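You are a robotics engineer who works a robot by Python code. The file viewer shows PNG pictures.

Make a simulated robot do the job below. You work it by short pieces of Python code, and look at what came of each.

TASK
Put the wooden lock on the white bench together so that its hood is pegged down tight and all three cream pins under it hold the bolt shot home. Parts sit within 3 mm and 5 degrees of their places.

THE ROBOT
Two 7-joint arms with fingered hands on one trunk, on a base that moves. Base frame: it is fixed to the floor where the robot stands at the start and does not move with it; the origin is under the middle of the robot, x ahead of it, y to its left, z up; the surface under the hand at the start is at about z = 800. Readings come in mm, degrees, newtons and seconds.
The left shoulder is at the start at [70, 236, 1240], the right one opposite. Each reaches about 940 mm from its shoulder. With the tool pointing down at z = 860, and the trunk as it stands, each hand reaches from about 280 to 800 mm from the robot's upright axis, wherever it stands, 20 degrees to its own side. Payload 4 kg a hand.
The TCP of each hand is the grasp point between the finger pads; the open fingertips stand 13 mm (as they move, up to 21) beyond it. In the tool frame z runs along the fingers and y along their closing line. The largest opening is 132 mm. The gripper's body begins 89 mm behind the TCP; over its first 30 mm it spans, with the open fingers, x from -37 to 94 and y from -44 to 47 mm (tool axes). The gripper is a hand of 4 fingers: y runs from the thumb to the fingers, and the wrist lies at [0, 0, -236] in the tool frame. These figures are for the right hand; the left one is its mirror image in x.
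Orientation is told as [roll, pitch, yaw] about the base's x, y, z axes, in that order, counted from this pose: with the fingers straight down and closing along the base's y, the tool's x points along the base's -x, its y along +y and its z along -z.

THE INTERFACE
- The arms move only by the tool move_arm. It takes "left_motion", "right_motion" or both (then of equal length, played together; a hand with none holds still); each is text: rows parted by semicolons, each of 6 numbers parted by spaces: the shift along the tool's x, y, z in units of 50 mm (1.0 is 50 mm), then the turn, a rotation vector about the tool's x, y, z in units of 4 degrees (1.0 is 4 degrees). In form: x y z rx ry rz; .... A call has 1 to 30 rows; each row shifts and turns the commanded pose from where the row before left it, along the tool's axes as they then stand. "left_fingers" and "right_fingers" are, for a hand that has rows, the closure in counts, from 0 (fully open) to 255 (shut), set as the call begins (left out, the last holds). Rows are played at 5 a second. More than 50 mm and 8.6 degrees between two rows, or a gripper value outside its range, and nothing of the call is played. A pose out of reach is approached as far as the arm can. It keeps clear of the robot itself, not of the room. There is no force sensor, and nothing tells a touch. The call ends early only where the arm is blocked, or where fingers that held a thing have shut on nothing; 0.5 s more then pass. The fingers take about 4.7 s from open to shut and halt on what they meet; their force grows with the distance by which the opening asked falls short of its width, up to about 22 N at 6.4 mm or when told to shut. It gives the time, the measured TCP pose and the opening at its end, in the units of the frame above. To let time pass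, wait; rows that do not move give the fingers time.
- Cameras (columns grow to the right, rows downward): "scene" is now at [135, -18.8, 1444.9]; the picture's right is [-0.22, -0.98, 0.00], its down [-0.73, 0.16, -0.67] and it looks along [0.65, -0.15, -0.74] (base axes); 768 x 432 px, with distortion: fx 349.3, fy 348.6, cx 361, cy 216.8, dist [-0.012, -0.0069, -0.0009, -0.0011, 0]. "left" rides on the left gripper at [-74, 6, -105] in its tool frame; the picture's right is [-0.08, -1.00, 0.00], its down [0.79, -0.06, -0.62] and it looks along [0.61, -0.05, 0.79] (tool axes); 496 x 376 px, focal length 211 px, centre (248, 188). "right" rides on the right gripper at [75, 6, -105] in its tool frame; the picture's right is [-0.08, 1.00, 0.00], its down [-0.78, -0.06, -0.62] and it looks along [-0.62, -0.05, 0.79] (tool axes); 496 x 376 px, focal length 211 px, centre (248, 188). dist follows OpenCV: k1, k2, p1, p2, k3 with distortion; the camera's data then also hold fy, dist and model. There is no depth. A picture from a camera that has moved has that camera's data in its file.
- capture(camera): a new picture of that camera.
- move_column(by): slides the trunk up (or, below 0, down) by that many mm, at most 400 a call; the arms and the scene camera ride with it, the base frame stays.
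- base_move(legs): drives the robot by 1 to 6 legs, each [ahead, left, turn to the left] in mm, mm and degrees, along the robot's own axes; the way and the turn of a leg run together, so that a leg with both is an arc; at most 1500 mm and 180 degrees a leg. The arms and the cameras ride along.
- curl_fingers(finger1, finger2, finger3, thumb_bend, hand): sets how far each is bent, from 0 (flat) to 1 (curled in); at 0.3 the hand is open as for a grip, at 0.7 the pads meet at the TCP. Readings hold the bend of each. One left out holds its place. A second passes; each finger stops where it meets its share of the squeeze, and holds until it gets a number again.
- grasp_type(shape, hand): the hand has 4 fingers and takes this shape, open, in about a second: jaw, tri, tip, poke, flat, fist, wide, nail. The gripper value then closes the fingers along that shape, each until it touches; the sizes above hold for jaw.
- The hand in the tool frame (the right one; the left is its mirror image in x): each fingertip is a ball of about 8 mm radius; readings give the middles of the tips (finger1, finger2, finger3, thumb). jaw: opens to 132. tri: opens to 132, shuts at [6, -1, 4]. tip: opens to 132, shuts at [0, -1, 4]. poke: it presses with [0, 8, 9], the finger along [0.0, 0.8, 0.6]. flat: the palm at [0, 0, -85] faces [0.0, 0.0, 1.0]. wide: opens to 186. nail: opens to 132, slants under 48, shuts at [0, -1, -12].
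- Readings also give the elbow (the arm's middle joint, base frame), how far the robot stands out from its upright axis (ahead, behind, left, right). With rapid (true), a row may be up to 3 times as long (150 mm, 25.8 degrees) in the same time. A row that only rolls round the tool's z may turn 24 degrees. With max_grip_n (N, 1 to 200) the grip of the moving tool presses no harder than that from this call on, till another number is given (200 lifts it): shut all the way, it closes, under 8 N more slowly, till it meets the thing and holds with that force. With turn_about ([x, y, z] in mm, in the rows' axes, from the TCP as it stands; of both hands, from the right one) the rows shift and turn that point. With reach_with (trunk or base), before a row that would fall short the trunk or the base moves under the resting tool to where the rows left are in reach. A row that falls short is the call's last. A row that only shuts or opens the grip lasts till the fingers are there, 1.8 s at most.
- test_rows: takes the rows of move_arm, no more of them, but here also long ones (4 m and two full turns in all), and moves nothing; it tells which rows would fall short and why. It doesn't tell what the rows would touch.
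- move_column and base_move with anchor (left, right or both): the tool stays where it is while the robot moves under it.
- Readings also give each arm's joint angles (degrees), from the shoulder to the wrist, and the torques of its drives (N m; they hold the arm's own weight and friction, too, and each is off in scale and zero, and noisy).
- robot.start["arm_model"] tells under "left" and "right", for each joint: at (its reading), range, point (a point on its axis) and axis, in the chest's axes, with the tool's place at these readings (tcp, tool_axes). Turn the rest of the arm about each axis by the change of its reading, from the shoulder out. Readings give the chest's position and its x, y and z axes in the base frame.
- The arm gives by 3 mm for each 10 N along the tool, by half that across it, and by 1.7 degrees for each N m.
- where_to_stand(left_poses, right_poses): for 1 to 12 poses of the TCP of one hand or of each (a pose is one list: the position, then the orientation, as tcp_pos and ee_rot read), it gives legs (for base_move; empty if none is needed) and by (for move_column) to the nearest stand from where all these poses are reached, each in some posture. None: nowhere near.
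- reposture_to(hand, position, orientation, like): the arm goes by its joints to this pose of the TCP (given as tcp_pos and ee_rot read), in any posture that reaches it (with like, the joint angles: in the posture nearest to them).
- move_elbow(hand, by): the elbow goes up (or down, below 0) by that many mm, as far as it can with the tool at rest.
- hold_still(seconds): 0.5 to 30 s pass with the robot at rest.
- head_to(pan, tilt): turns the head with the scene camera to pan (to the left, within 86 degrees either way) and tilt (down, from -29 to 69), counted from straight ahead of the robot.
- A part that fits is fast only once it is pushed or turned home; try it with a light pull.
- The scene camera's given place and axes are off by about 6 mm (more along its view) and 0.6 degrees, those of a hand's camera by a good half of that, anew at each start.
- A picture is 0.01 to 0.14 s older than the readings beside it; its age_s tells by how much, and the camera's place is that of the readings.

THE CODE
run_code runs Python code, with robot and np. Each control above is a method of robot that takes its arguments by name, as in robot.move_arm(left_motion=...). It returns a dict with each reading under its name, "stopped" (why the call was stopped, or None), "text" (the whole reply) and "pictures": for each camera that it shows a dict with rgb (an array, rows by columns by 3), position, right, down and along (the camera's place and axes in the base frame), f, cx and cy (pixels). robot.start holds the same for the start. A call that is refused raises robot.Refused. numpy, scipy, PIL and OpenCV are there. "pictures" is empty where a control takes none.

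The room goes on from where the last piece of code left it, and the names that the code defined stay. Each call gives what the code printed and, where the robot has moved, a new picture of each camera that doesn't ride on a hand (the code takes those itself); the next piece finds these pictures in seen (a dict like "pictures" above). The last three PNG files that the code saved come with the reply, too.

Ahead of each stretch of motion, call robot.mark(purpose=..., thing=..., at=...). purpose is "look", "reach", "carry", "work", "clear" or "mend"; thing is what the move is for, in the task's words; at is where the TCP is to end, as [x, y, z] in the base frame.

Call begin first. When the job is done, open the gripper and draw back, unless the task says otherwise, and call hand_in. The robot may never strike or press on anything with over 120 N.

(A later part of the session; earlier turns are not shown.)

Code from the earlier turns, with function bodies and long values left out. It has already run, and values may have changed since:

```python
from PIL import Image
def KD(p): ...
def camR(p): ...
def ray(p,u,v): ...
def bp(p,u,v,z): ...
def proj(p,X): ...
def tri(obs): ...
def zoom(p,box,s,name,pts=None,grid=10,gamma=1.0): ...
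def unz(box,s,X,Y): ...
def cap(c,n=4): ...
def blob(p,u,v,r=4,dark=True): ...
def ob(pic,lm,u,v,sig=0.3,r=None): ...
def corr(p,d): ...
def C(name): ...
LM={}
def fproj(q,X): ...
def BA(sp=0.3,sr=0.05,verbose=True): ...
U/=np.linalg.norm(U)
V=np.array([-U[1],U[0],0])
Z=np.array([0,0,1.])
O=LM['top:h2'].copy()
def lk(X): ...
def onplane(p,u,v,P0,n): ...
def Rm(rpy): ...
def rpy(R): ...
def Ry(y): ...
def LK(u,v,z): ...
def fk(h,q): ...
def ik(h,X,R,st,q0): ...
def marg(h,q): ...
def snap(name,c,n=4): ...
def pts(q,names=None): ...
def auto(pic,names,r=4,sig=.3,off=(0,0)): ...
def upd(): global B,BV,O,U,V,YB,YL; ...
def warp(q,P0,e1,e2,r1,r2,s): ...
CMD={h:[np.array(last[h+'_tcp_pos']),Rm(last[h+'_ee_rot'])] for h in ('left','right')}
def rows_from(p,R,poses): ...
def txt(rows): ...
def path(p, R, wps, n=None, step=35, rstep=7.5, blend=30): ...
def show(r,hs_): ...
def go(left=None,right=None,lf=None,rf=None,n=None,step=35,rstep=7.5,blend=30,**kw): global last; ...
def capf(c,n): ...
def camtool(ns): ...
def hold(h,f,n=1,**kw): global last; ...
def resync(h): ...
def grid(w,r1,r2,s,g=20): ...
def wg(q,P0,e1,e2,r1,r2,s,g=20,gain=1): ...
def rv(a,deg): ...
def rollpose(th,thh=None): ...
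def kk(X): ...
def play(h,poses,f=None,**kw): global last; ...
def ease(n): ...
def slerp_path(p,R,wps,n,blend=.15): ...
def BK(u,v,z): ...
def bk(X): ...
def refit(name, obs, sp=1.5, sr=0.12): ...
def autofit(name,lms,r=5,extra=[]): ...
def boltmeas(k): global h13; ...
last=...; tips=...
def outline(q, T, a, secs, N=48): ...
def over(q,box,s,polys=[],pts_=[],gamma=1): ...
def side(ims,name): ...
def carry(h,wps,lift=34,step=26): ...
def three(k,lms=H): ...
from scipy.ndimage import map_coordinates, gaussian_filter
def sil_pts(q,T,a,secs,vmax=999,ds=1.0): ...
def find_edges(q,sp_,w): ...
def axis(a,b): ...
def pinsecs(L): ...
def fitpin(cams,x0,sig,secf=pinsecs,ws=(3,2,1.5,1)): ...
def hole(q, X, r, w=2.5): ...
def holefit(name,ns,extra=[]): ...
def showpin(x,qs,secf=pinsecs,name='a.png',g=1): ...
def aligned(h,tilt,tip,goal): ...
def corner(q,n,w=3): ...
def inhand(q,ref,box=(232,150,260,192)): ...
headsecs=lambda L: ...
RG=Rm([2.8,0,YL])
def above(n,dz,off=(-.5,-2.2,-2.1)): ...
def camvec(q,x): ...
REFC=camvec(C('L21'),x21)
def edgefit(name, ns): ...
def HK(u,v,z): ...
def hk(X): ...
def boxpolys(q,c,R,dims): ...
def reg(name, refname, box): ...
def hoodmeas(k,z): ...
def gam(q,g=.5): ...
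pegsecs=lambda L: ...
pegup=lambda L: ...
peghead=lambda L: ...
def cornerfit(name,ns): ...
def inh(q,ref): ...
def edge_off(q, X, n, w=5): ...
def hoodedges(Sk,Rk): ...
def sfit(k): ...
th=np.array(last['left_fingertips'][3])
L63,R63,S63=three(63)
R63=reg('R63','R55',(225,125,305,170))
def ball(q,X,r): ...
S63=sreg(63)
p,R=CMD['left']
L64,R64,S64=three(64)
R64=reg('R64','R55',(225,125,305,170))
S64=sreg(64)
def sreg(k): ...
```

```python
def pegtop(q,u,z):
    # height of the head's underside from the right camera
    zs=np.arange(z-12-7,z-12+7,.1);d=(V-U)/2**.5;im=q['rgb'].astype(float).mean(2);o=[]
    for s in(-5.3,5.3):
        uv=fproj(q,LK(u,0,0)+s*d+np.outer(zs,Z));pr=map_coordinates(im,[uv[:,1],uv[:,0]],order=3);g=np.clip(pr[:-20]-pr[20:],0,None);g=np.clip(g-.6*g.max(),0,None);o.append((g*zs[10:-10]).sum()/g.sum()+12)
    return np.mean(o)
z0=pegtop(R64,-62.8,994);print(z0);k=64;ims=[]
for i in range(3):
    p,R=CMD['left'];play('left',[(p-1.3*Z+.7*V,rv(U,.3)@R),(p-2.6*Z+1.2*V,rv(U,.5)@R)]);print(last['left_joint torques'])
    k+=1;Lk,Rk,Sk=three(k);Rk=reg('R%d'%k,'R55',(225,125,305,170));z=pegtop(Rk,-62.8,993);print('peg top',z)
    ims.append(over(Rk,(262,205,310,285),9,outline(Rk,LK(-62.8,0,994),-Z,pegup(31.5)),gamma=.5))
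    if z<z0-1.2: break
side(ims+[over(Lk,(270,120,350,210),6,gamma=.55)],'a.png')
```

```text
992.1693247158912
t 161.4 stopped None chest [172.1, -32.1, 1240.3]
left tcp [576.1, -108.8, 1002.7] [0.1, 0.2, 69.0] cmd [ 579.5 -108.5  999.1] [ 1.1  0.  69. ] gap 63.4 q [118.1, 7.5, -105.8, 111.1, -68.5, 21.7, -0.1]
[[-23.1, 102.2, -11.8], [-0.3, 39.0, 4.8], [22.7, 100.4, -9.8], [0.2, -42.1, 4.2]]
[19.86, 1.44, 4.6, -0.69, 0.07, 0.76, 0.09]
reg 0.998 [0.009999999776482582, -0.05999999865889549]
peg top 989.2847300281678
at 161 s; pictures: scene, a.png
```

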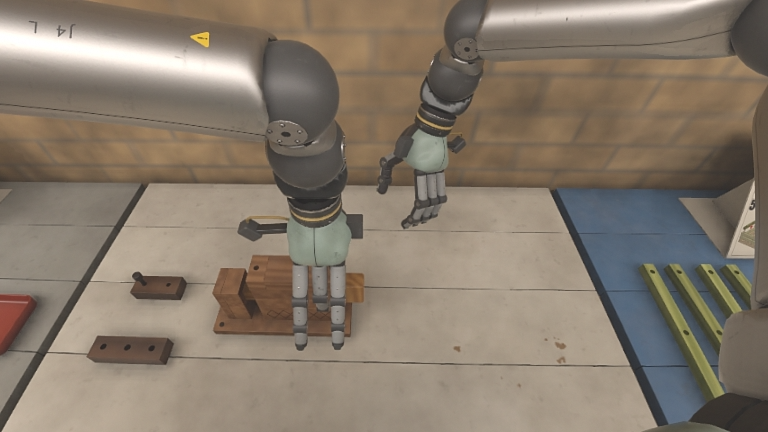

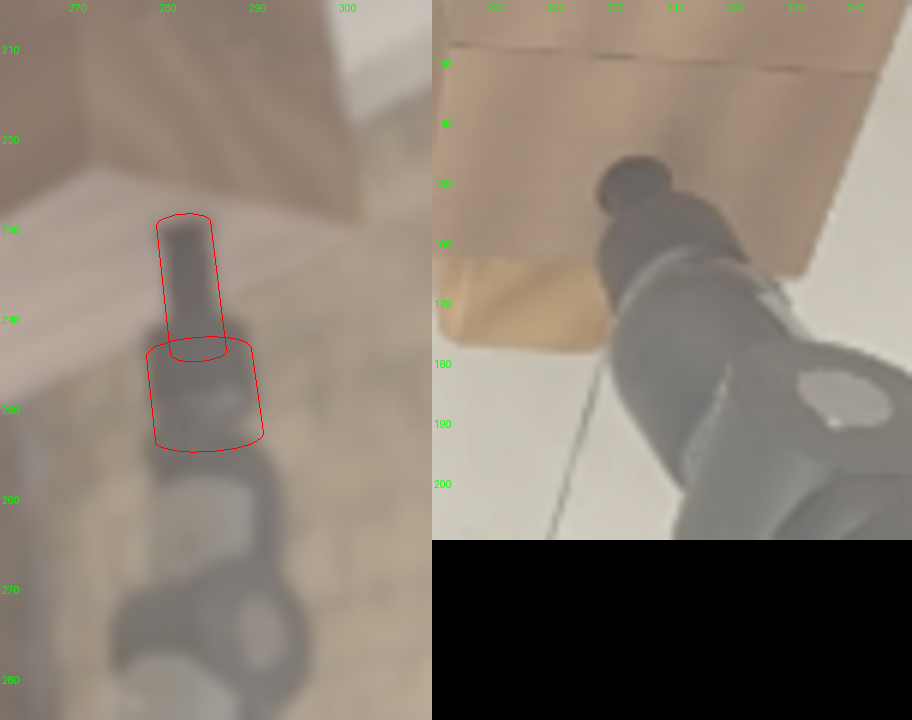

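```python
p,R=CMD['left'];play('left',[(p-13*t*Z+.3*t*V,R) for t in ease(7)]);print(last['left_joint torques'])
L66,R66,S66=three(66);R66=reg('R66','R55',(225,125,305,170));S66=sreg(66)
def hL(q):
    b=lk(bp(q,*blob(q,*proj(q,LM['scr:FL'])[0],5),820.1))-[154.05,37.54,820.1]
    h=lk(bp(q,*hole(q,LM['hL'],4.3)[0],962.45))-[b[0],-.33,0];print('left hole',np.round(h,2).tolist());return h
hL(S66)
side([over(R66,(255,200,315,275),10,outline(R66,LK(-62.8,0,978),-Z,pegup(15.5)),gamma=.5),over(L66,(270,120,360,220),7,gamma=.55)],'a.png')
```

```text
t 163.1 stopped None chest [172.3, -32.0, 1240.3]
left tcp [577.8, -109.8, 990.1] [0.1, 0.1, 69.1] cmd [ 579.2 -108.4  986.1] [ 1.1  0.  69. ] gap 62.5 q [116.8, 6.9, -106.6, 110.9, -68.0, 20.1, 0.1]
[[-23.1, 102.2, -11.8], [-0.3, 39.0, 4.8], [22.7, 100.4, -9.8], [-0.1, -40.6, 3.4]]
[19.47, 0.91, 4.82, -0.6, 0.34, 0.92, 0.0]
reg 0.994 [0.09000000357627869, -0.14000000059604645]
reg 0.989 [-0.05999999865889549, -0.10999999940395355]
left hole [63.52, 1.58, 962.45]
at 163 s; pictures: scene, a.png
```

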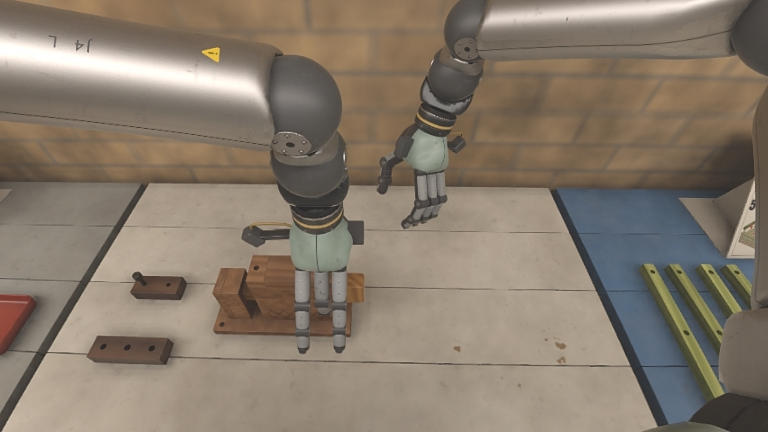

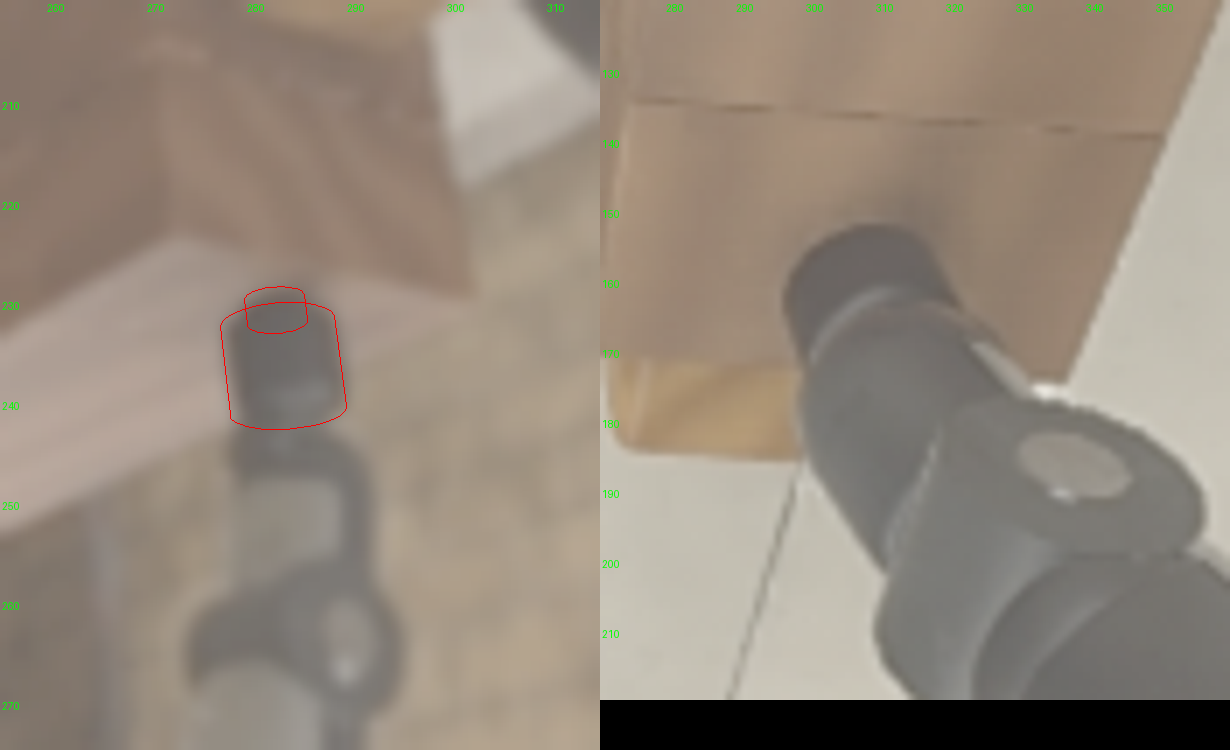

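```python
OFF=(1.2,-3.2,-1.2)
robot.mark(purpose='reach',thing='second peg',at=[float(v) for v in above('g:2',0,OFF)])
p,R=CMD['left']
go(left=[(p+22*Z,R),(LK(210,-15,1000),RG),(above('g:2',60,OFF),RG),(above('g:2',20,OFF),RG)],lf=190,step=30,blend=18)
L67,R67,S67=three(67);S67=sfit(67);hL(S67)
x,_=fitpin([(gam(L67),999)],[*lk(LM['g:2']),0,0,12],np.array([3,3,.3,.1,.1,1]),peghead)
d=camR(L67)@(camvec(L67,x)-REFC);print('move needed',d@U,d@V,d[2])
R67=reg('R67','R55',(225,125,305,170))
side([over(L67,(200,110,300,200),6,outline(L67,LK(*x[:3]),-Z,peghead(12)),gamma=.55),over(R67,(210,190,315,275),8,outline(R67,LK(-62.8,0,978),-Z,pegup(15.5)),gamma=.5)],'a.png')
```

```text
t 168.0 stopped None chest [173.0, -31.6, 1239.1]
left tcp [796.3, 231.3, 880.2] [2.9, 0.1, 68.9] cmd [798.9 231.8 882. ] [ 2.8  0.  69. ] gap 33.5 q [106.2, 38.0, -128.7, 79.8, -66.5, 18.7, -63.4]
S67 refit [-0.18, -0.11, -0.38, -0.0, 0.01, 0.01] rms 0.07
left hole [63.17, 1.71, 962.45]
top [333.   -41.12 863.33] tilt [-0.  0.] L 12.7 sd [0.23 0.06 0.31 0.1  0.1  0.35] tip [333.   -41.12 850.61] n [80] rms 0.25
move needed -0.8300859017478889 -1.0080563950408976 -19.031595022327043
reg 0.952 [0.23999999463558197, -0.3799999952316284]
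at 168 s; pictures: scene, a.png
```

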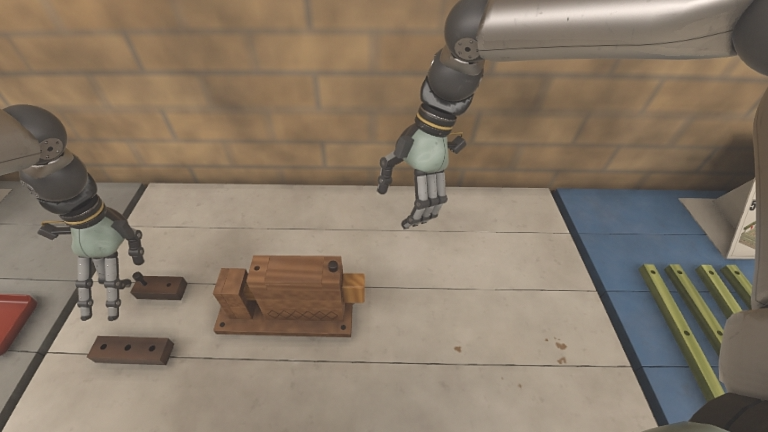

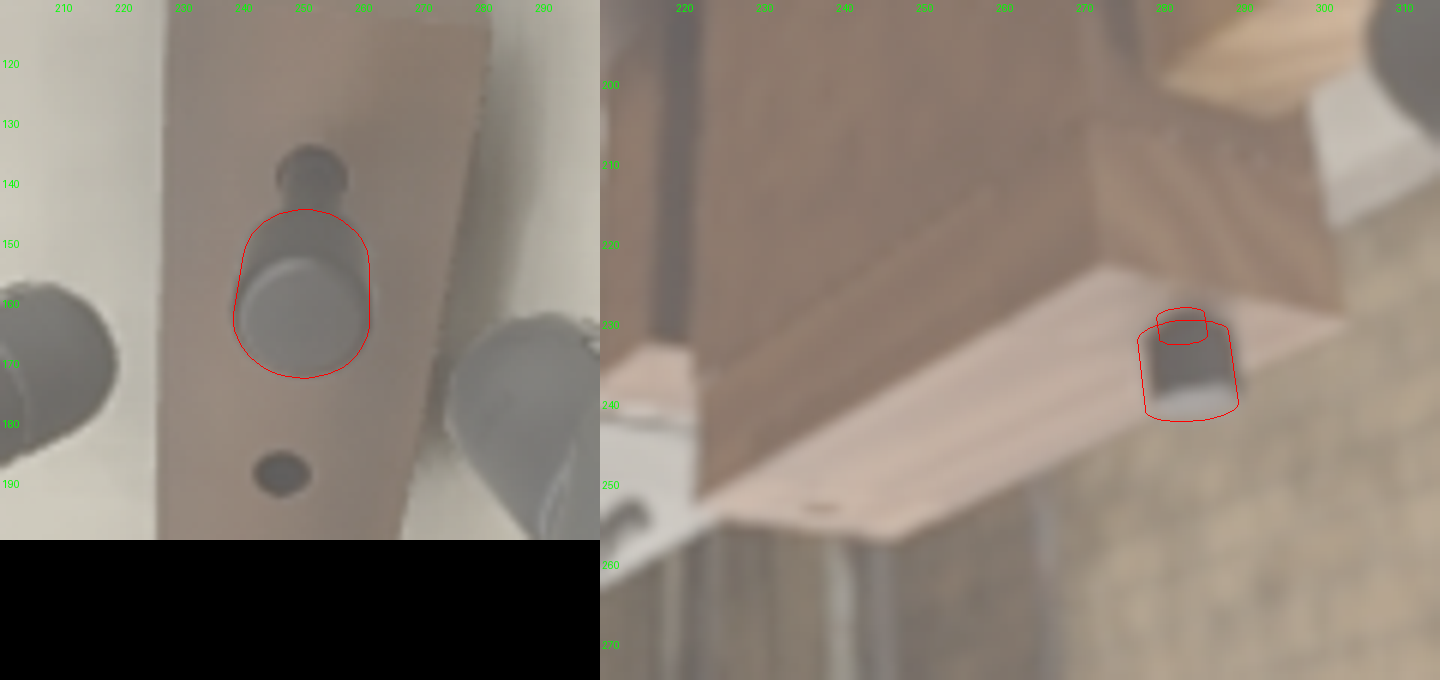

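```python
LM['hL']=LK(63.2,1.7,962.45)
p,R=CMD['left'];go(left=[(p-.7*U-.8*V-18.3*Z,R)],n=4,lf=206)
L68=snap('L68','left',4)
x,_=fitpin([(gam(L68),999)],[*lk(LM['g:2']),0,0,12],np.array([3,3,.3,.1,.1,1]),peghead);d=camR(L68)@(camvec(L68,x)-REFC);print('left over',d@U,d@V,d[2])
if abs(d@U-.7*d[2])<1.8 and abs(d@V)<1.5:
    hold('left',240,max_grip_n=5)
    if 10<last['left_finger_gap']<16:
        robot.mark(purpose='carry',thing='second peg',at=[float(v) for v in LK(63,0,996)])
        RG3=Rm([3,1,YL])
        carry('left',[(LK(318,-38,970),RG),(LK(170,-18,1038),RG),(LK(85,-3,1038),RG3),(LK(63.5,0,1029),RG3)],step=28)
        L69,R69,S69=three(69)
        L69=holefit('L69',['hL']);R69=reg('R69','R55',(225,125,305,170))
        R69['cx']+=0;print(proj(R69,LM['hL']),blob(R69,*proj(R69,LM['hL'])[0],3))
        x,tip=fitpin([(gam(L69),999),(gam(R69),282)],[63,2,1030,0,0,57.5],np.array([3,3,1,3,3,.5]),pegsecs,ws=(4,3,2,1.5,1))
        showpin(x,[(L69,8,25),(R69,13,14)],pegsecs,g=.55)
```

```text
t 169.2 stopped None chest [173.0, -31.6, 1239.1]
left tcp [796.5, 231.3, 862.7] [2.9, 0.1, 68.9] cmd [799.4 230.9 863.7] [ 2.8  0.  69. ] gap 24.4 q [104.1, 37.5, -128.7, 78.7, -65.0, 17.8, -63.4]
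top [334.37 -40.92 863.28] tilt [-0.    0.01] L 11.7 sd [0.24 0.05 0.28 0.1  0.1  0.27] tip [334.37 -40.92 851.62] n [92] rms 0.23
left over 1.557329579079378 -0.617711697244833 0.002435226414011905
t 170.5 stopped None chest [173.0, -31.5, 1239.1]
left tcp [796.7, 231.5, 862.7] [2.9, 0.1, 68.9] cmd [799.4 230.9 863.7] [ 2.8  0.  69. ] gap 13.9 q [104.1, 37.6, -128.7, 78.7, -65.0, 17.8, -63.4]
[[-23.4, 91.8, -4.3], [0.2, 12.8, 5.3], [22.9, 96.3, -6.2], [-0.2, -17.4, 3.8]]
t 175.5 stopped None chest [172.2, -31.8, 1239.7]
left tcp [658.6, -6.0, 1027.5] [2.9, 1.1, 69.1] cmd [ 661.7   -6.2 1029. ] [ 3.  1. 69.] gap 14.0 q [122.9, 21.4, -114.8, 107.0, -69.6, 28.5, -20.5]
[[-22.7, 90.4, -2.1], [0.2, 12.8, 5.3], [22.6, 82.1, 1.7], [-0.2, -17.4, 3.8]]
radii [4.49]
L69 refit [-0.74, -0.08, 0.0, 0.0, -0.01, -0.0] rms 0.02
reg 0.997 [0.03999999910593033, -0.09000000357627869]
[[237.2 252.6]] (np.float64(238.10971786833855), np.float64(259.57419017763846))
top [  63.1     3.18 1027.45] tilt [-1.16  0.33] L 59.2 sd [0.47 0.07 0.55 0.57 0.11 0.72] tip [ 61.91   3.52 968.22] n [157, 48] rms 0.35
at 176 s; pictures: scene, a.png
```

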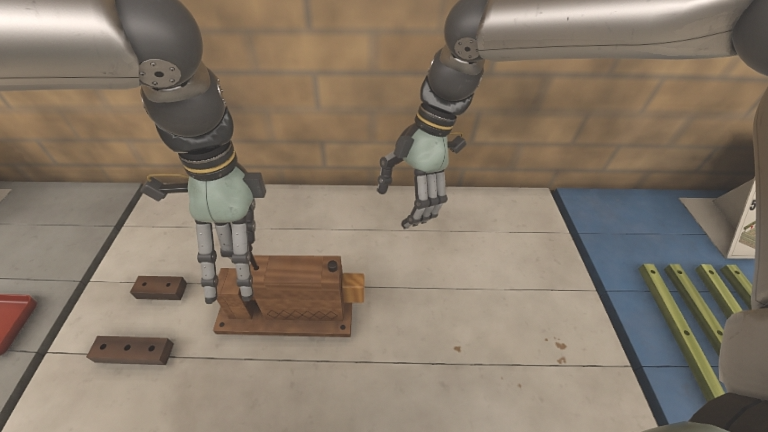

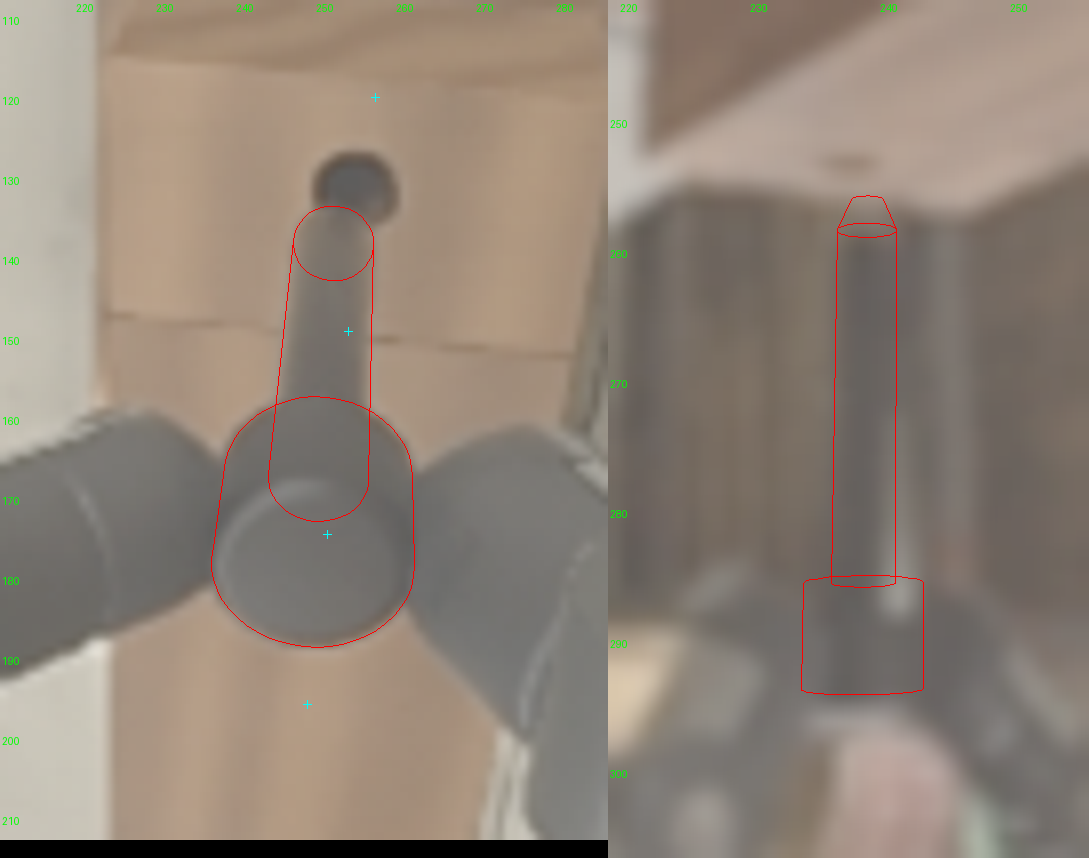

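```python
S69=sfit(69)
z0=L69['position'][2]-98.5;print(z0)
x,tip=fitpin([(gam(L69),999)],[64,3.2,z0,0,0,56.8],np.array([3,3,.1,3,3,.1]),pegsecs)
side([over(L69,(225,115,280,195),9,outline(L69,LK(*x[:3]),axis(*x[3:5]),pegsecs(x[5])),gamma=.55),over(S69,(235,235,275,280),16,outline(S69,LK(*x[:3]),axis(*x[3:5]),pegsecs(x[5])),pts(S69,['hL']),gamma=.6)],'a.png')
```

```text
S69 refit [0.08, -0.03, -0.15, -0.0, 0.0, 0.0] rms 0.05
1028.66593870358
top [  63.87    3.25 1028.61] tilt [-0.2   0.28] L 56.8 sd [0.13 0.06 0.12 0.18 0.12 0.1 ] tip [ 63.68   3.53 971.8 ] n [155] rms 0.32
at 176 s; pictures: a.png
```

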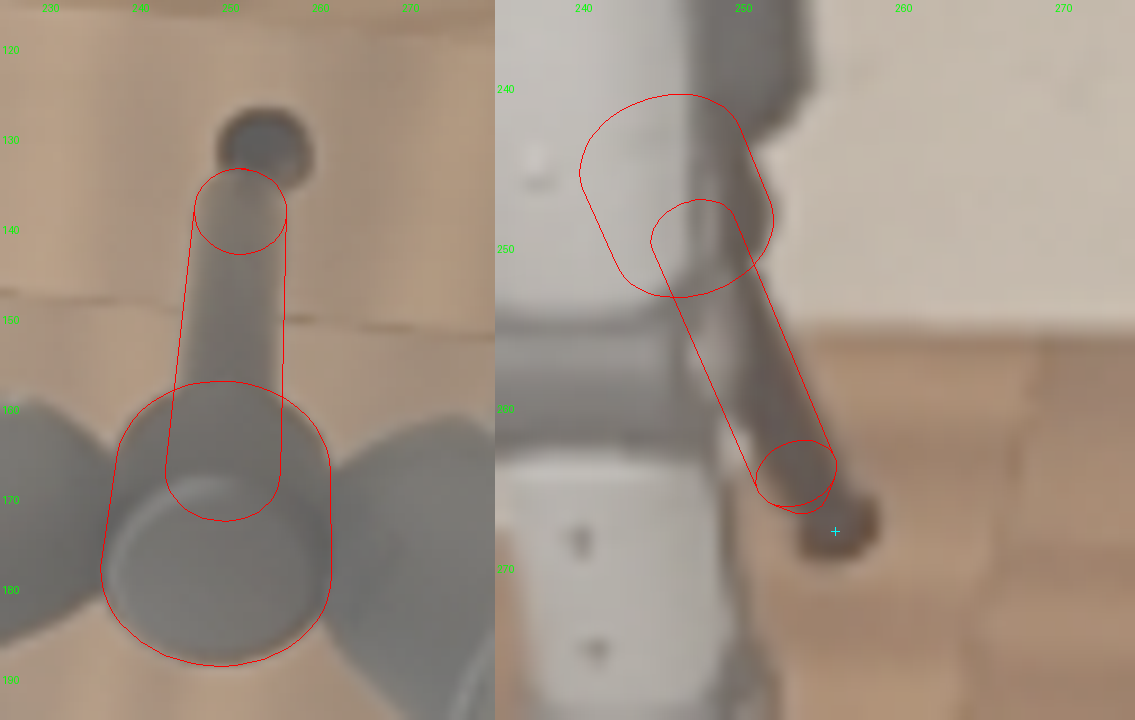

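```python
XP=x.copy();QP=L69
go(left=[aligned('left',(0,.2),tip,(63.1,1.6,963.8))],n=3)
def pegnow(k):
    # peg pose from its fixed place in the hand, the left camera being refitted on fixed marks
    Lk,Rk,Sk=three(k);Sk=sfit(k);return Lk,Rk,Sk
L70,R70,S70=pegnow(70)
side([over(L70,(225,115,280,195),9,gamma=.55),over(S70,(235,235,275,280),16,outline(S70,LK(63.2,1.7,1020.6),-Z,pegsecs(56.8)),pts(S70,['hL']),gamma=.6)],'a.png');over(L70,(170,0,350,200),5,gamma=.6).save('b.png')
```

```text
t 176.4 stopped None chest [172.2, -31.8, 1239.7]
left tcp [660.2, -7.0, 1021.9] [3.0, 1.1, 69.1] cmd [ 663.1   -7.4 1021. ] [ 2.8  1.  69. ] gap 13.0 q [122.0, 21.0, -115.1, 106.5, -69.3, 27.9, -20.5]
S70 refit [-0.02, -0.06, -0.18, -0.0, 0.01, 0.01] rms 0.05
at 176 s; pictures: scene, a.png, b.png
```

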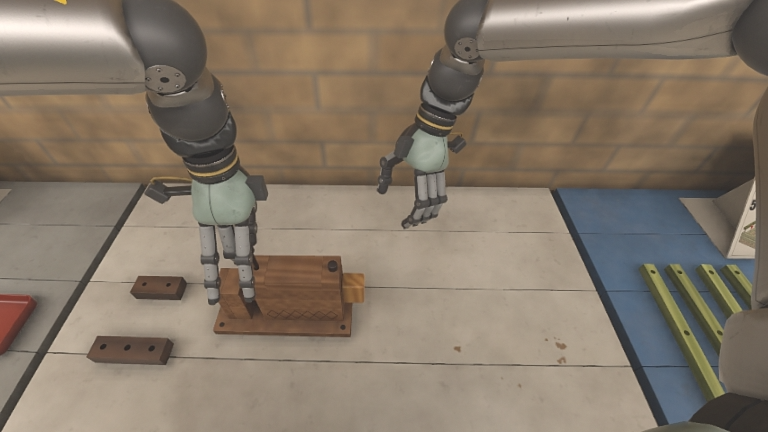

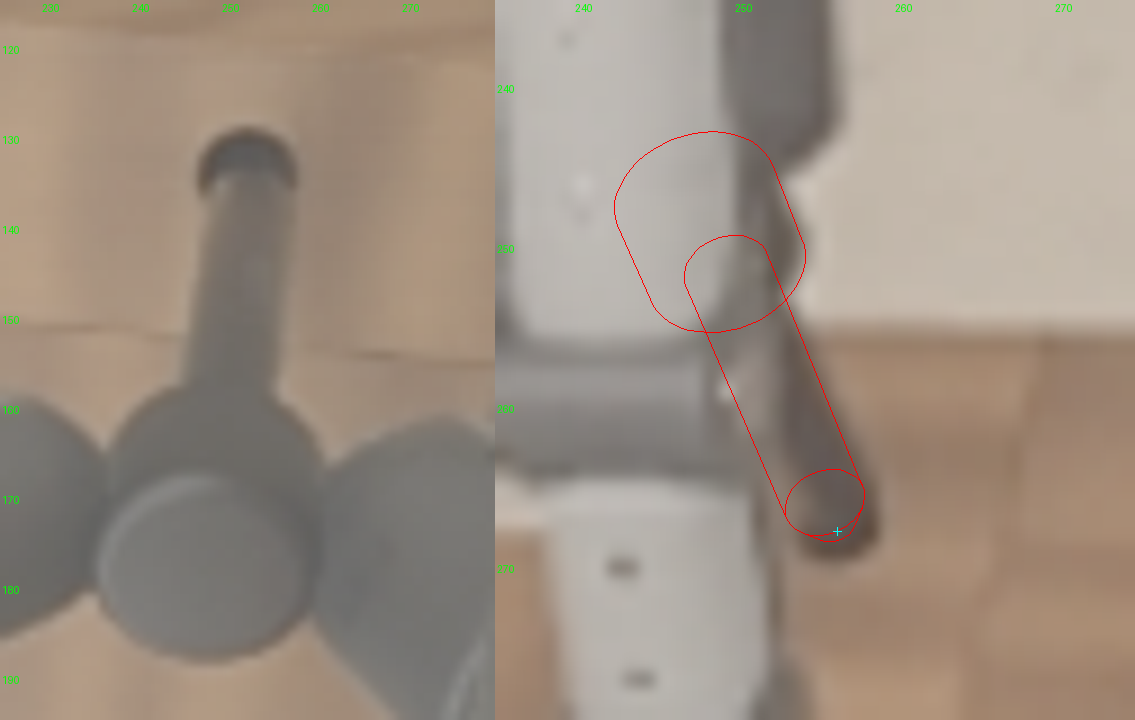

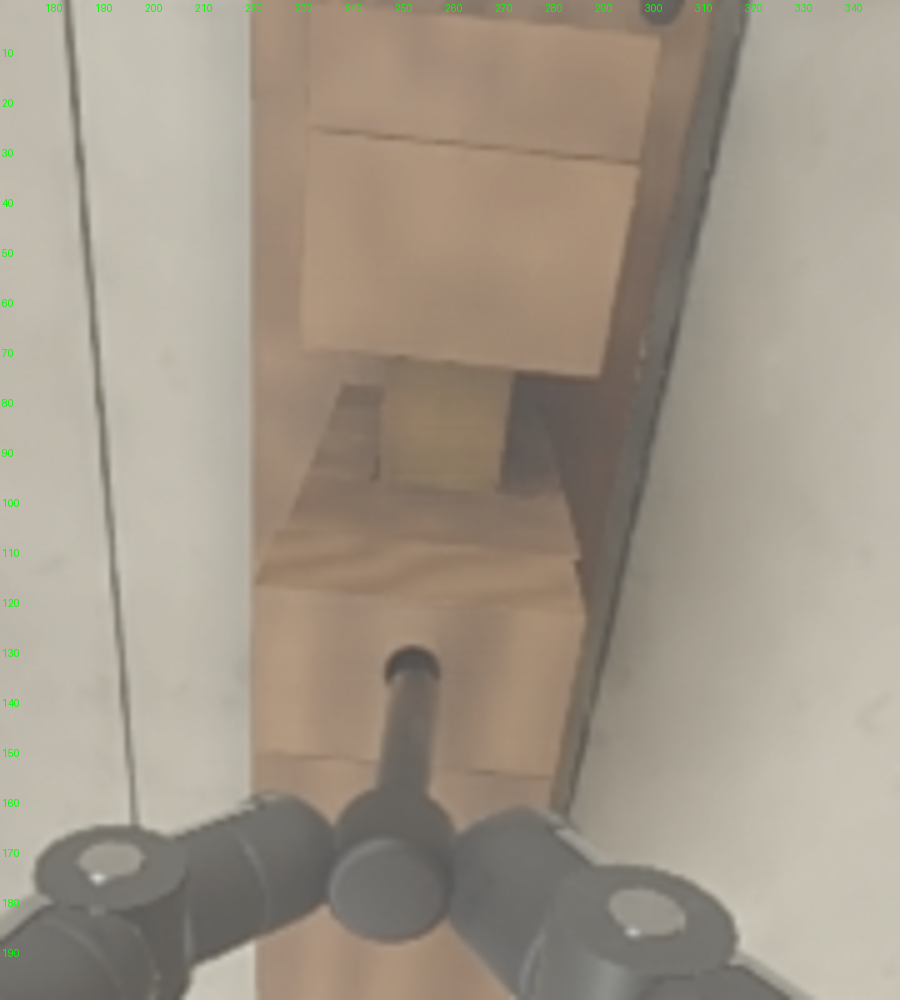

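```python
import inspect
print(CMD['left'], lk(CMD['left'][0]), O, YL, U, V)
print(last['text'] if 'text' in last else last.keys())
```

```text
[array([ 663.1,   -7.4, 1021. ]), array([[-0.4, -0.9, -0.1],
       [-0.9,  0.4,  0. ],
       [ 0. ,  0. , -1. ]])] [  62.9   -1.7 1021. ] [639.  -65.5 935.3] 69.04715376636447 [0.4 0.9 0. ] [-0.9  0.4  0. ]
time_s: 176.4
left_tcp_pos: [660.2, -7.0, 1021.9]
left_ee_rot: [3.0, 1.1, 69.1]
left_finger_gap: 13.0
left_shape: tip
left_bend: [0.14, 0.67, 0.22, 0.65]
left_fingertips: [[-22.7, 90.4, -2.1], [0.2, 12.8, 5.3], [22.6, 82.1, 1.7], [0.4, -15.5, 3.3]]
left_joint angles: [122.0, 21.0, -115.1, 106.5, -69.3, 27.9, -20.5]
left_joint torques: [28.59, 0.23, 7.14, -2.85, 0.2, 0.01, 0.05]
left_elbow: [565.8, 257.0, 1406.1]
right_tcp_pos: [693.8, -276.2, 987.9]
right_ee_rot: [-0.2, -20.0, 105.3]
right_finger_gap: 77.2
right_shape: jaw
right_bend: [0.47, 0.46, 0.46, 0.47]
right_fingertips: [[22.9, 48.0, 4.9], [0.3, 47.3, 5.3], [-22.9, 47.0, 5.5], [-0.1, -47.7, 4.3]]
right_joint angles: [118.3, 37.4, -126.2, 94.2, -57.2, 37.0, -52.5]
right_joint torques: [19.61, -2.59, 8.93, -2.64, 0.48, 0.14, -0.2]
right_elbow: [449.3, -492.7, 1360.9]
left joints allow a turn about the tool's z of: [160.0, -190.0]
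trunk travel left (down, up): [-719.0, 221.0]
robot x, y, heading: [167.4, -32.7, -7.1]
stands out: [638.0, 288.0, 405.0, 512.0]
chest position: [172.2, -31.8, 1239.7]
chest axes: [[0.9927, -0.1206, -0.0039], [0.1206, 0.9927, 0.0006], [0.0039, -0.0011, 1.0]]
head pan, tilt: [-12.6, 47.9]
at 176 s; pictures: none, as the robot has not moved
```

```python
Lk,Rk,Sk=three(71)
print(proj(Lk,LK(63,1.7,962.45)),proj(Sk,LK(63,1.7,962.45)),proj(Rk,LK(63,1.7,962.45)))
side([over(Lk,(150,40,380,280),3,gamma=.7),over(Sk,(190,230,400,370),4,gamma=.8)],'a.png')
Image.fromarray(Rk['rgb']).resize((992,752)).save('b.png')
```

```text
[[250.2 134.6]] [[256.  267.7]] [[237.6 253.7]]
at 176 s; pictures: a.png, b.png
```

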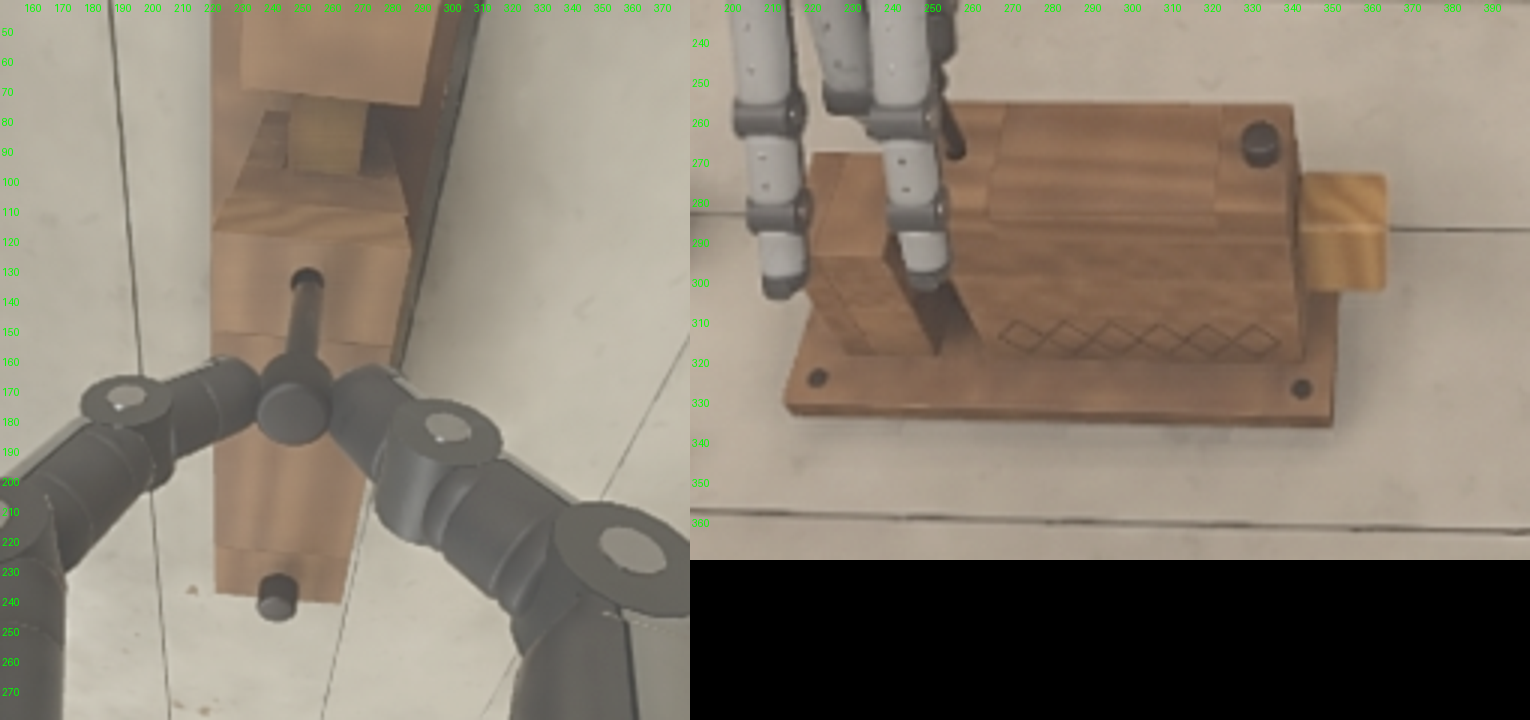

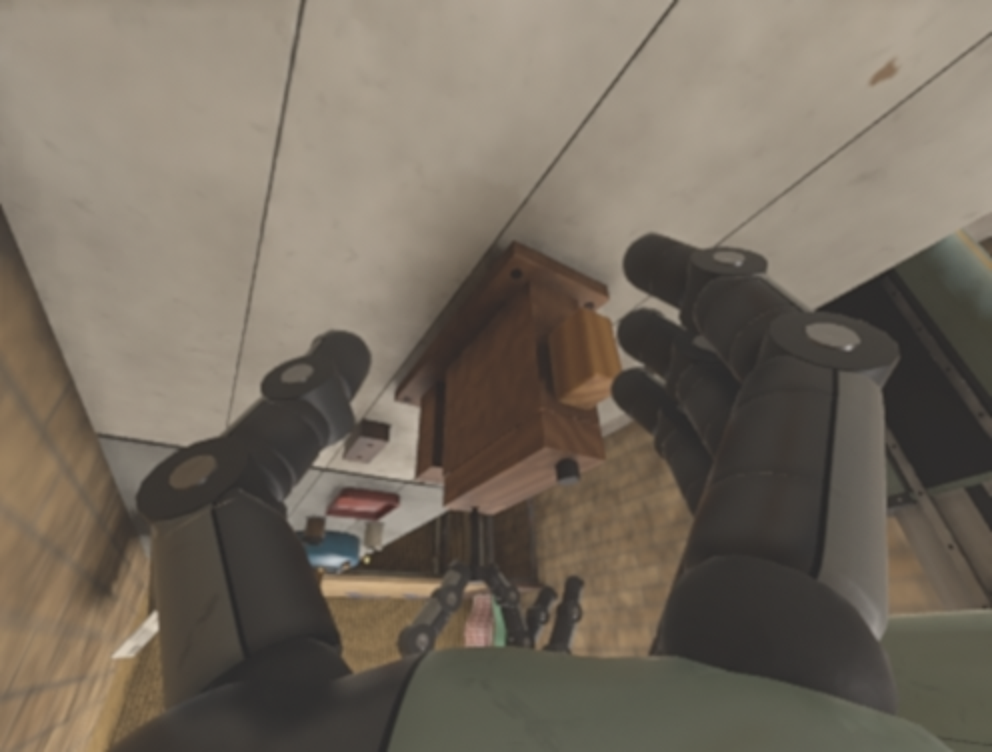

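```python
robot.mark(purpose="carry",thing="second peg",at=[664.6,-8.2,997.0])
p0,R0=CMD['left'][0].copy(),CMD['left'][1].copy()
play('left',[(p0-Z*7*s,R0) for s in (0.25,0.65,1.0)])
Lk,Rk,Sk=three(72)
side([over(C('L71'),(200,80,310,200),6,gamma=.7),over(Lk,(200,80,310,200),6,gamma=.7)],'a.png')
side([over(C('S71'),(230,230,290,300),8,gamma=.8),over(Sk,(230,230,290,300),8,gamma=.8),over(Rk,(210,235,270,305),8,gamma=.7)],'b.png')
```

```text
t 177.5 stopped None chest [172.2, -31.8, 1239.7]
left tcp [658.2, -6.7, 1013.4] [2.9, 1.1, 69.0] cmd [ 663.1   -7.4 1014. ] [ 2.8  1.  69. ] gap 13.0 q [121.4, 21.1, -115.3, 106.8, -68.9, 26.9, -20.4]
[[-22.7, 90.4, -2.1], [0.2, 12.8, 5.3], [22.6, 82.1, 1.7], [0.4, -15.5, 3.3]]
at 177 s; pictures: scene, a.png, b.png
```

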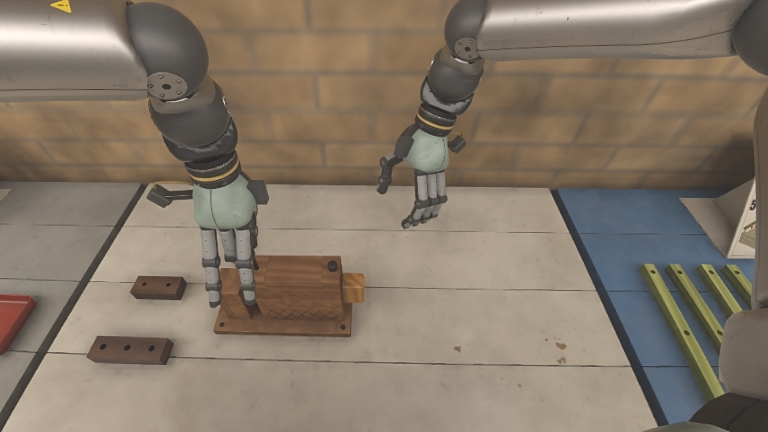

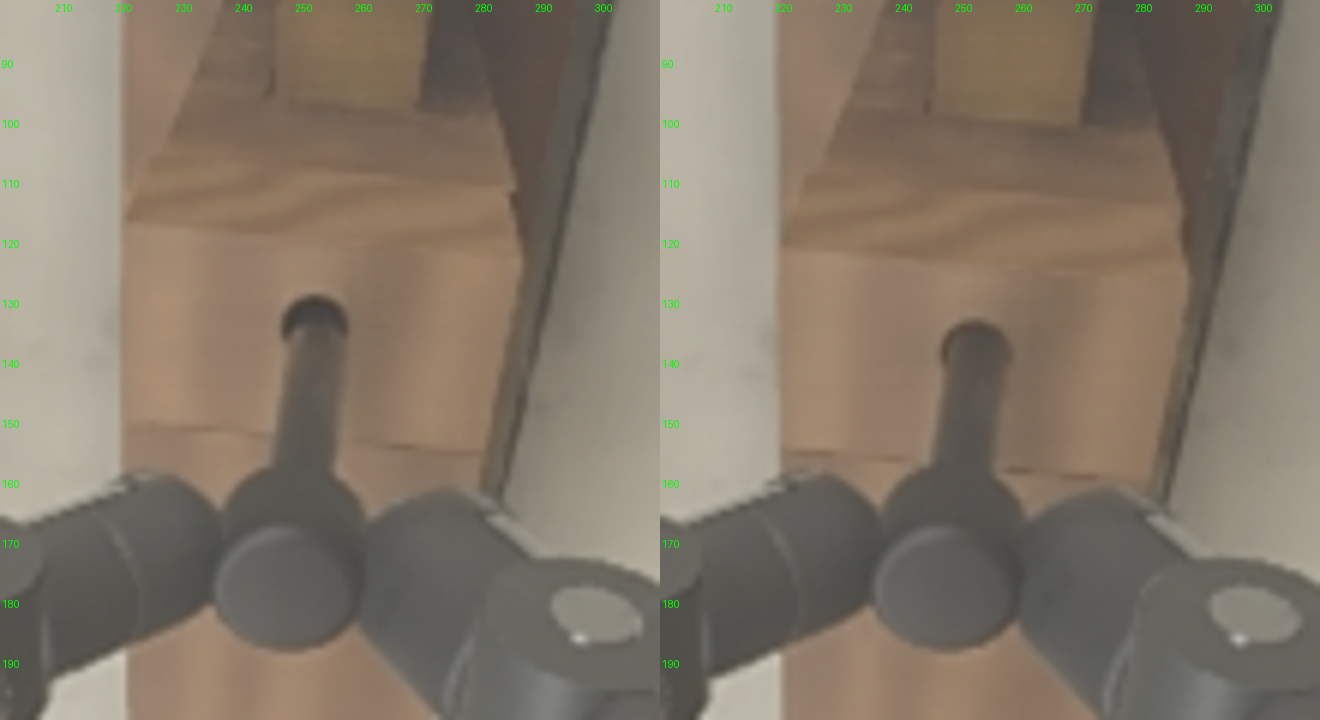

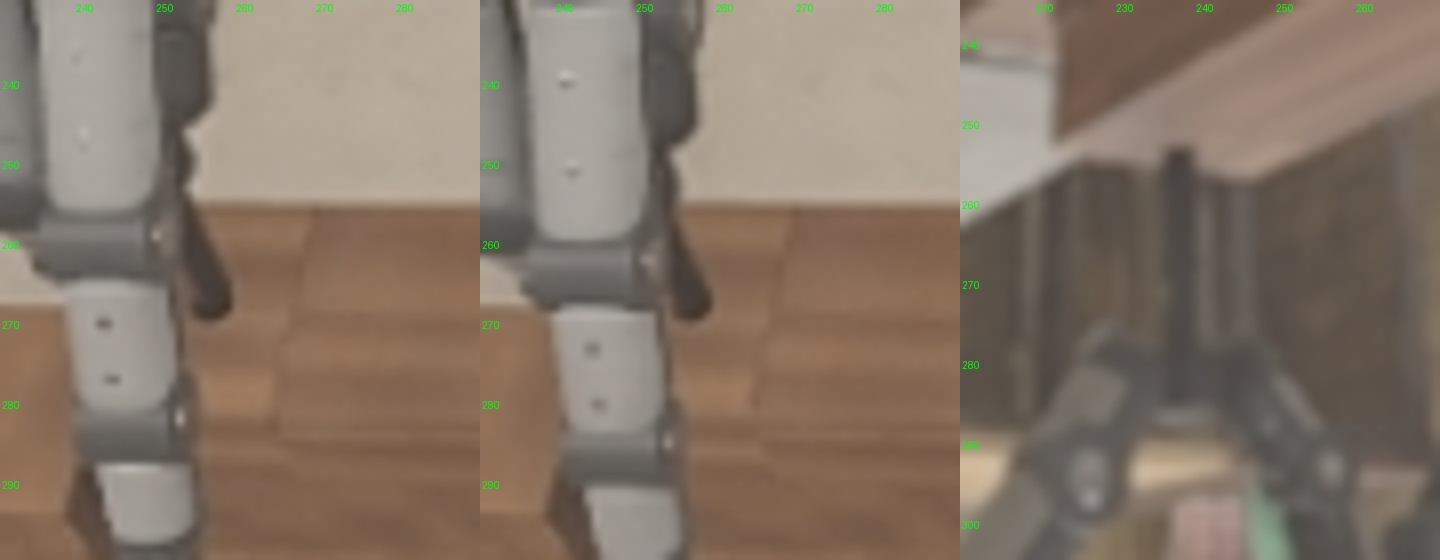

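```python
for k in (71,72):
    Sq=sfit(k); Rq=reg('R%d'%k,'R55',(225,125,305,170))
    hoodedges(Sq,Rq)
side([over(C('L71'),(270,98,300,130),16,gamma=.7),over(C('L72'),(270,100,300,132),16,gamma=.7),over(C('L72'),(210,96,240,128),16,gamma=.7)],'a.png')
```

```text
S71 refit [0.0, -0.08, -0.2, -0.0, 0.0, 0.0] rms 0.05
reg 0.995 [0.07999999821186066, -0.15000000596046448]
scene back edge [1.78, 1.9, 1.58] right cam corners [0.83, 0.15] housing corner [2.0]
S72 refit [-0.15, -0.1, -0.26, -0.0, 0.01, 0.01] rms 0.07
reg 0.994 [0.05000000074505806, -0.12999999523162842]
scene back edge [1.71, 1.81, 1.48] right cam corners [0.75, 0.07] housing corner [2.67]
at 177 s; pictures: a.png
```

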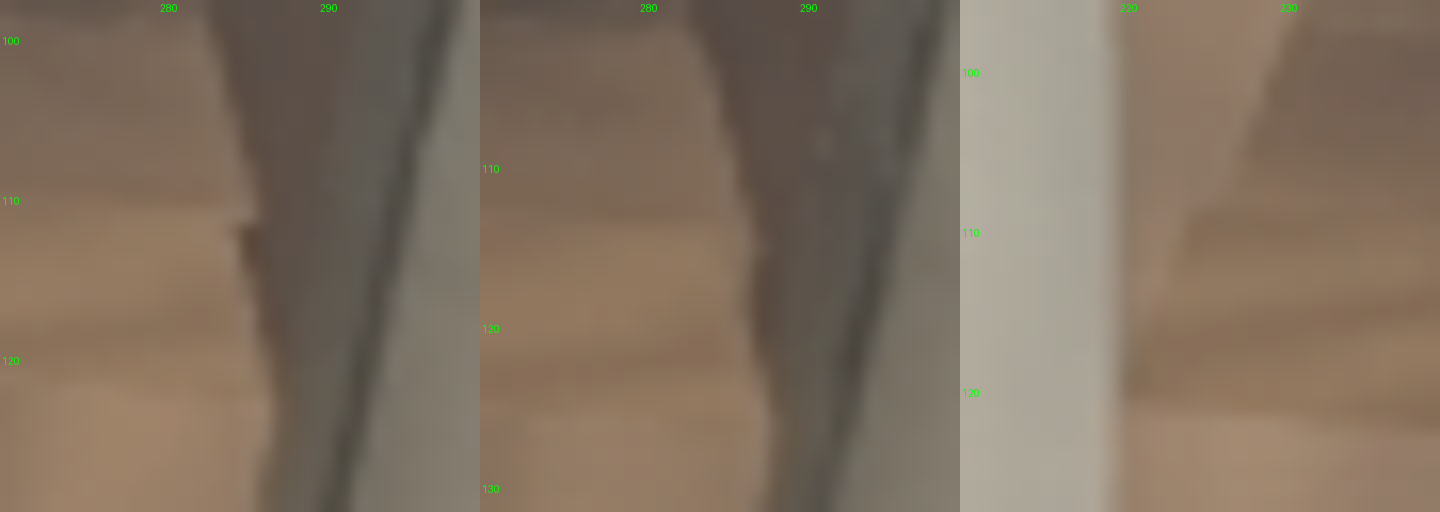

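```python
p0,R0=CMD['left'][0].copy(),CMD['left'][1].copy()
play('left',[(p0-Z*dz+V*dv,R0) for dz,dv in ((2,0),(5.5,-.1),(9,-.4),(12,-1.0),(14,-1.7),(15,-2.2))])
Lk,Rk,Sk=three(73)
Sq=sfit(73); Rq=reg('R73','R55',(225,125,305,170)); hoodedges(Sq,Rq)
side([over(C('L72'),(200,80,310,200),6,gamma=.7),over(Lk,(200,80,310,200),6,gamma=.7)],'a.png')
side([over(C('S72'),(230,230,290,300),8,gamma=.8),over(Sk,(230,230,290,300),8,gamma=.8),over(Rk,(210,235,270,305),8,gamma=.7)],'b.png')
```

```text
t 179.1 stopped None chest [171.8, -31.7, 1239.3]
left tcp [661.8, -9.1, 1000.4] [2.9, 1.1, 69.0] cmd [665.1  -8.2 999. ] [ 2.8  1.  69. ] gap 13.2 q [120.6, 20.3, -117.1, 106.3, -66.9, 25.9, -20.1]
[[-22.7, 90.4, -2.1], [0.2, 12.8, 5.3], [22.6, 82.1, 1.7], [0.4, -15.5, 3.3]]
S73 refit [-0.04, -0.12, -0.27, -0.0, -0.0, 0.01] rms 0.08
reg 0.994 [0.03999999910593033, -0.12999999523162842]
scene back edge [-0.6, 0.61, 0.47] right cam corners [0.26, 0.08] housing corner [2.14]
at 179 s; pictures: scene, a.png, b.png
```

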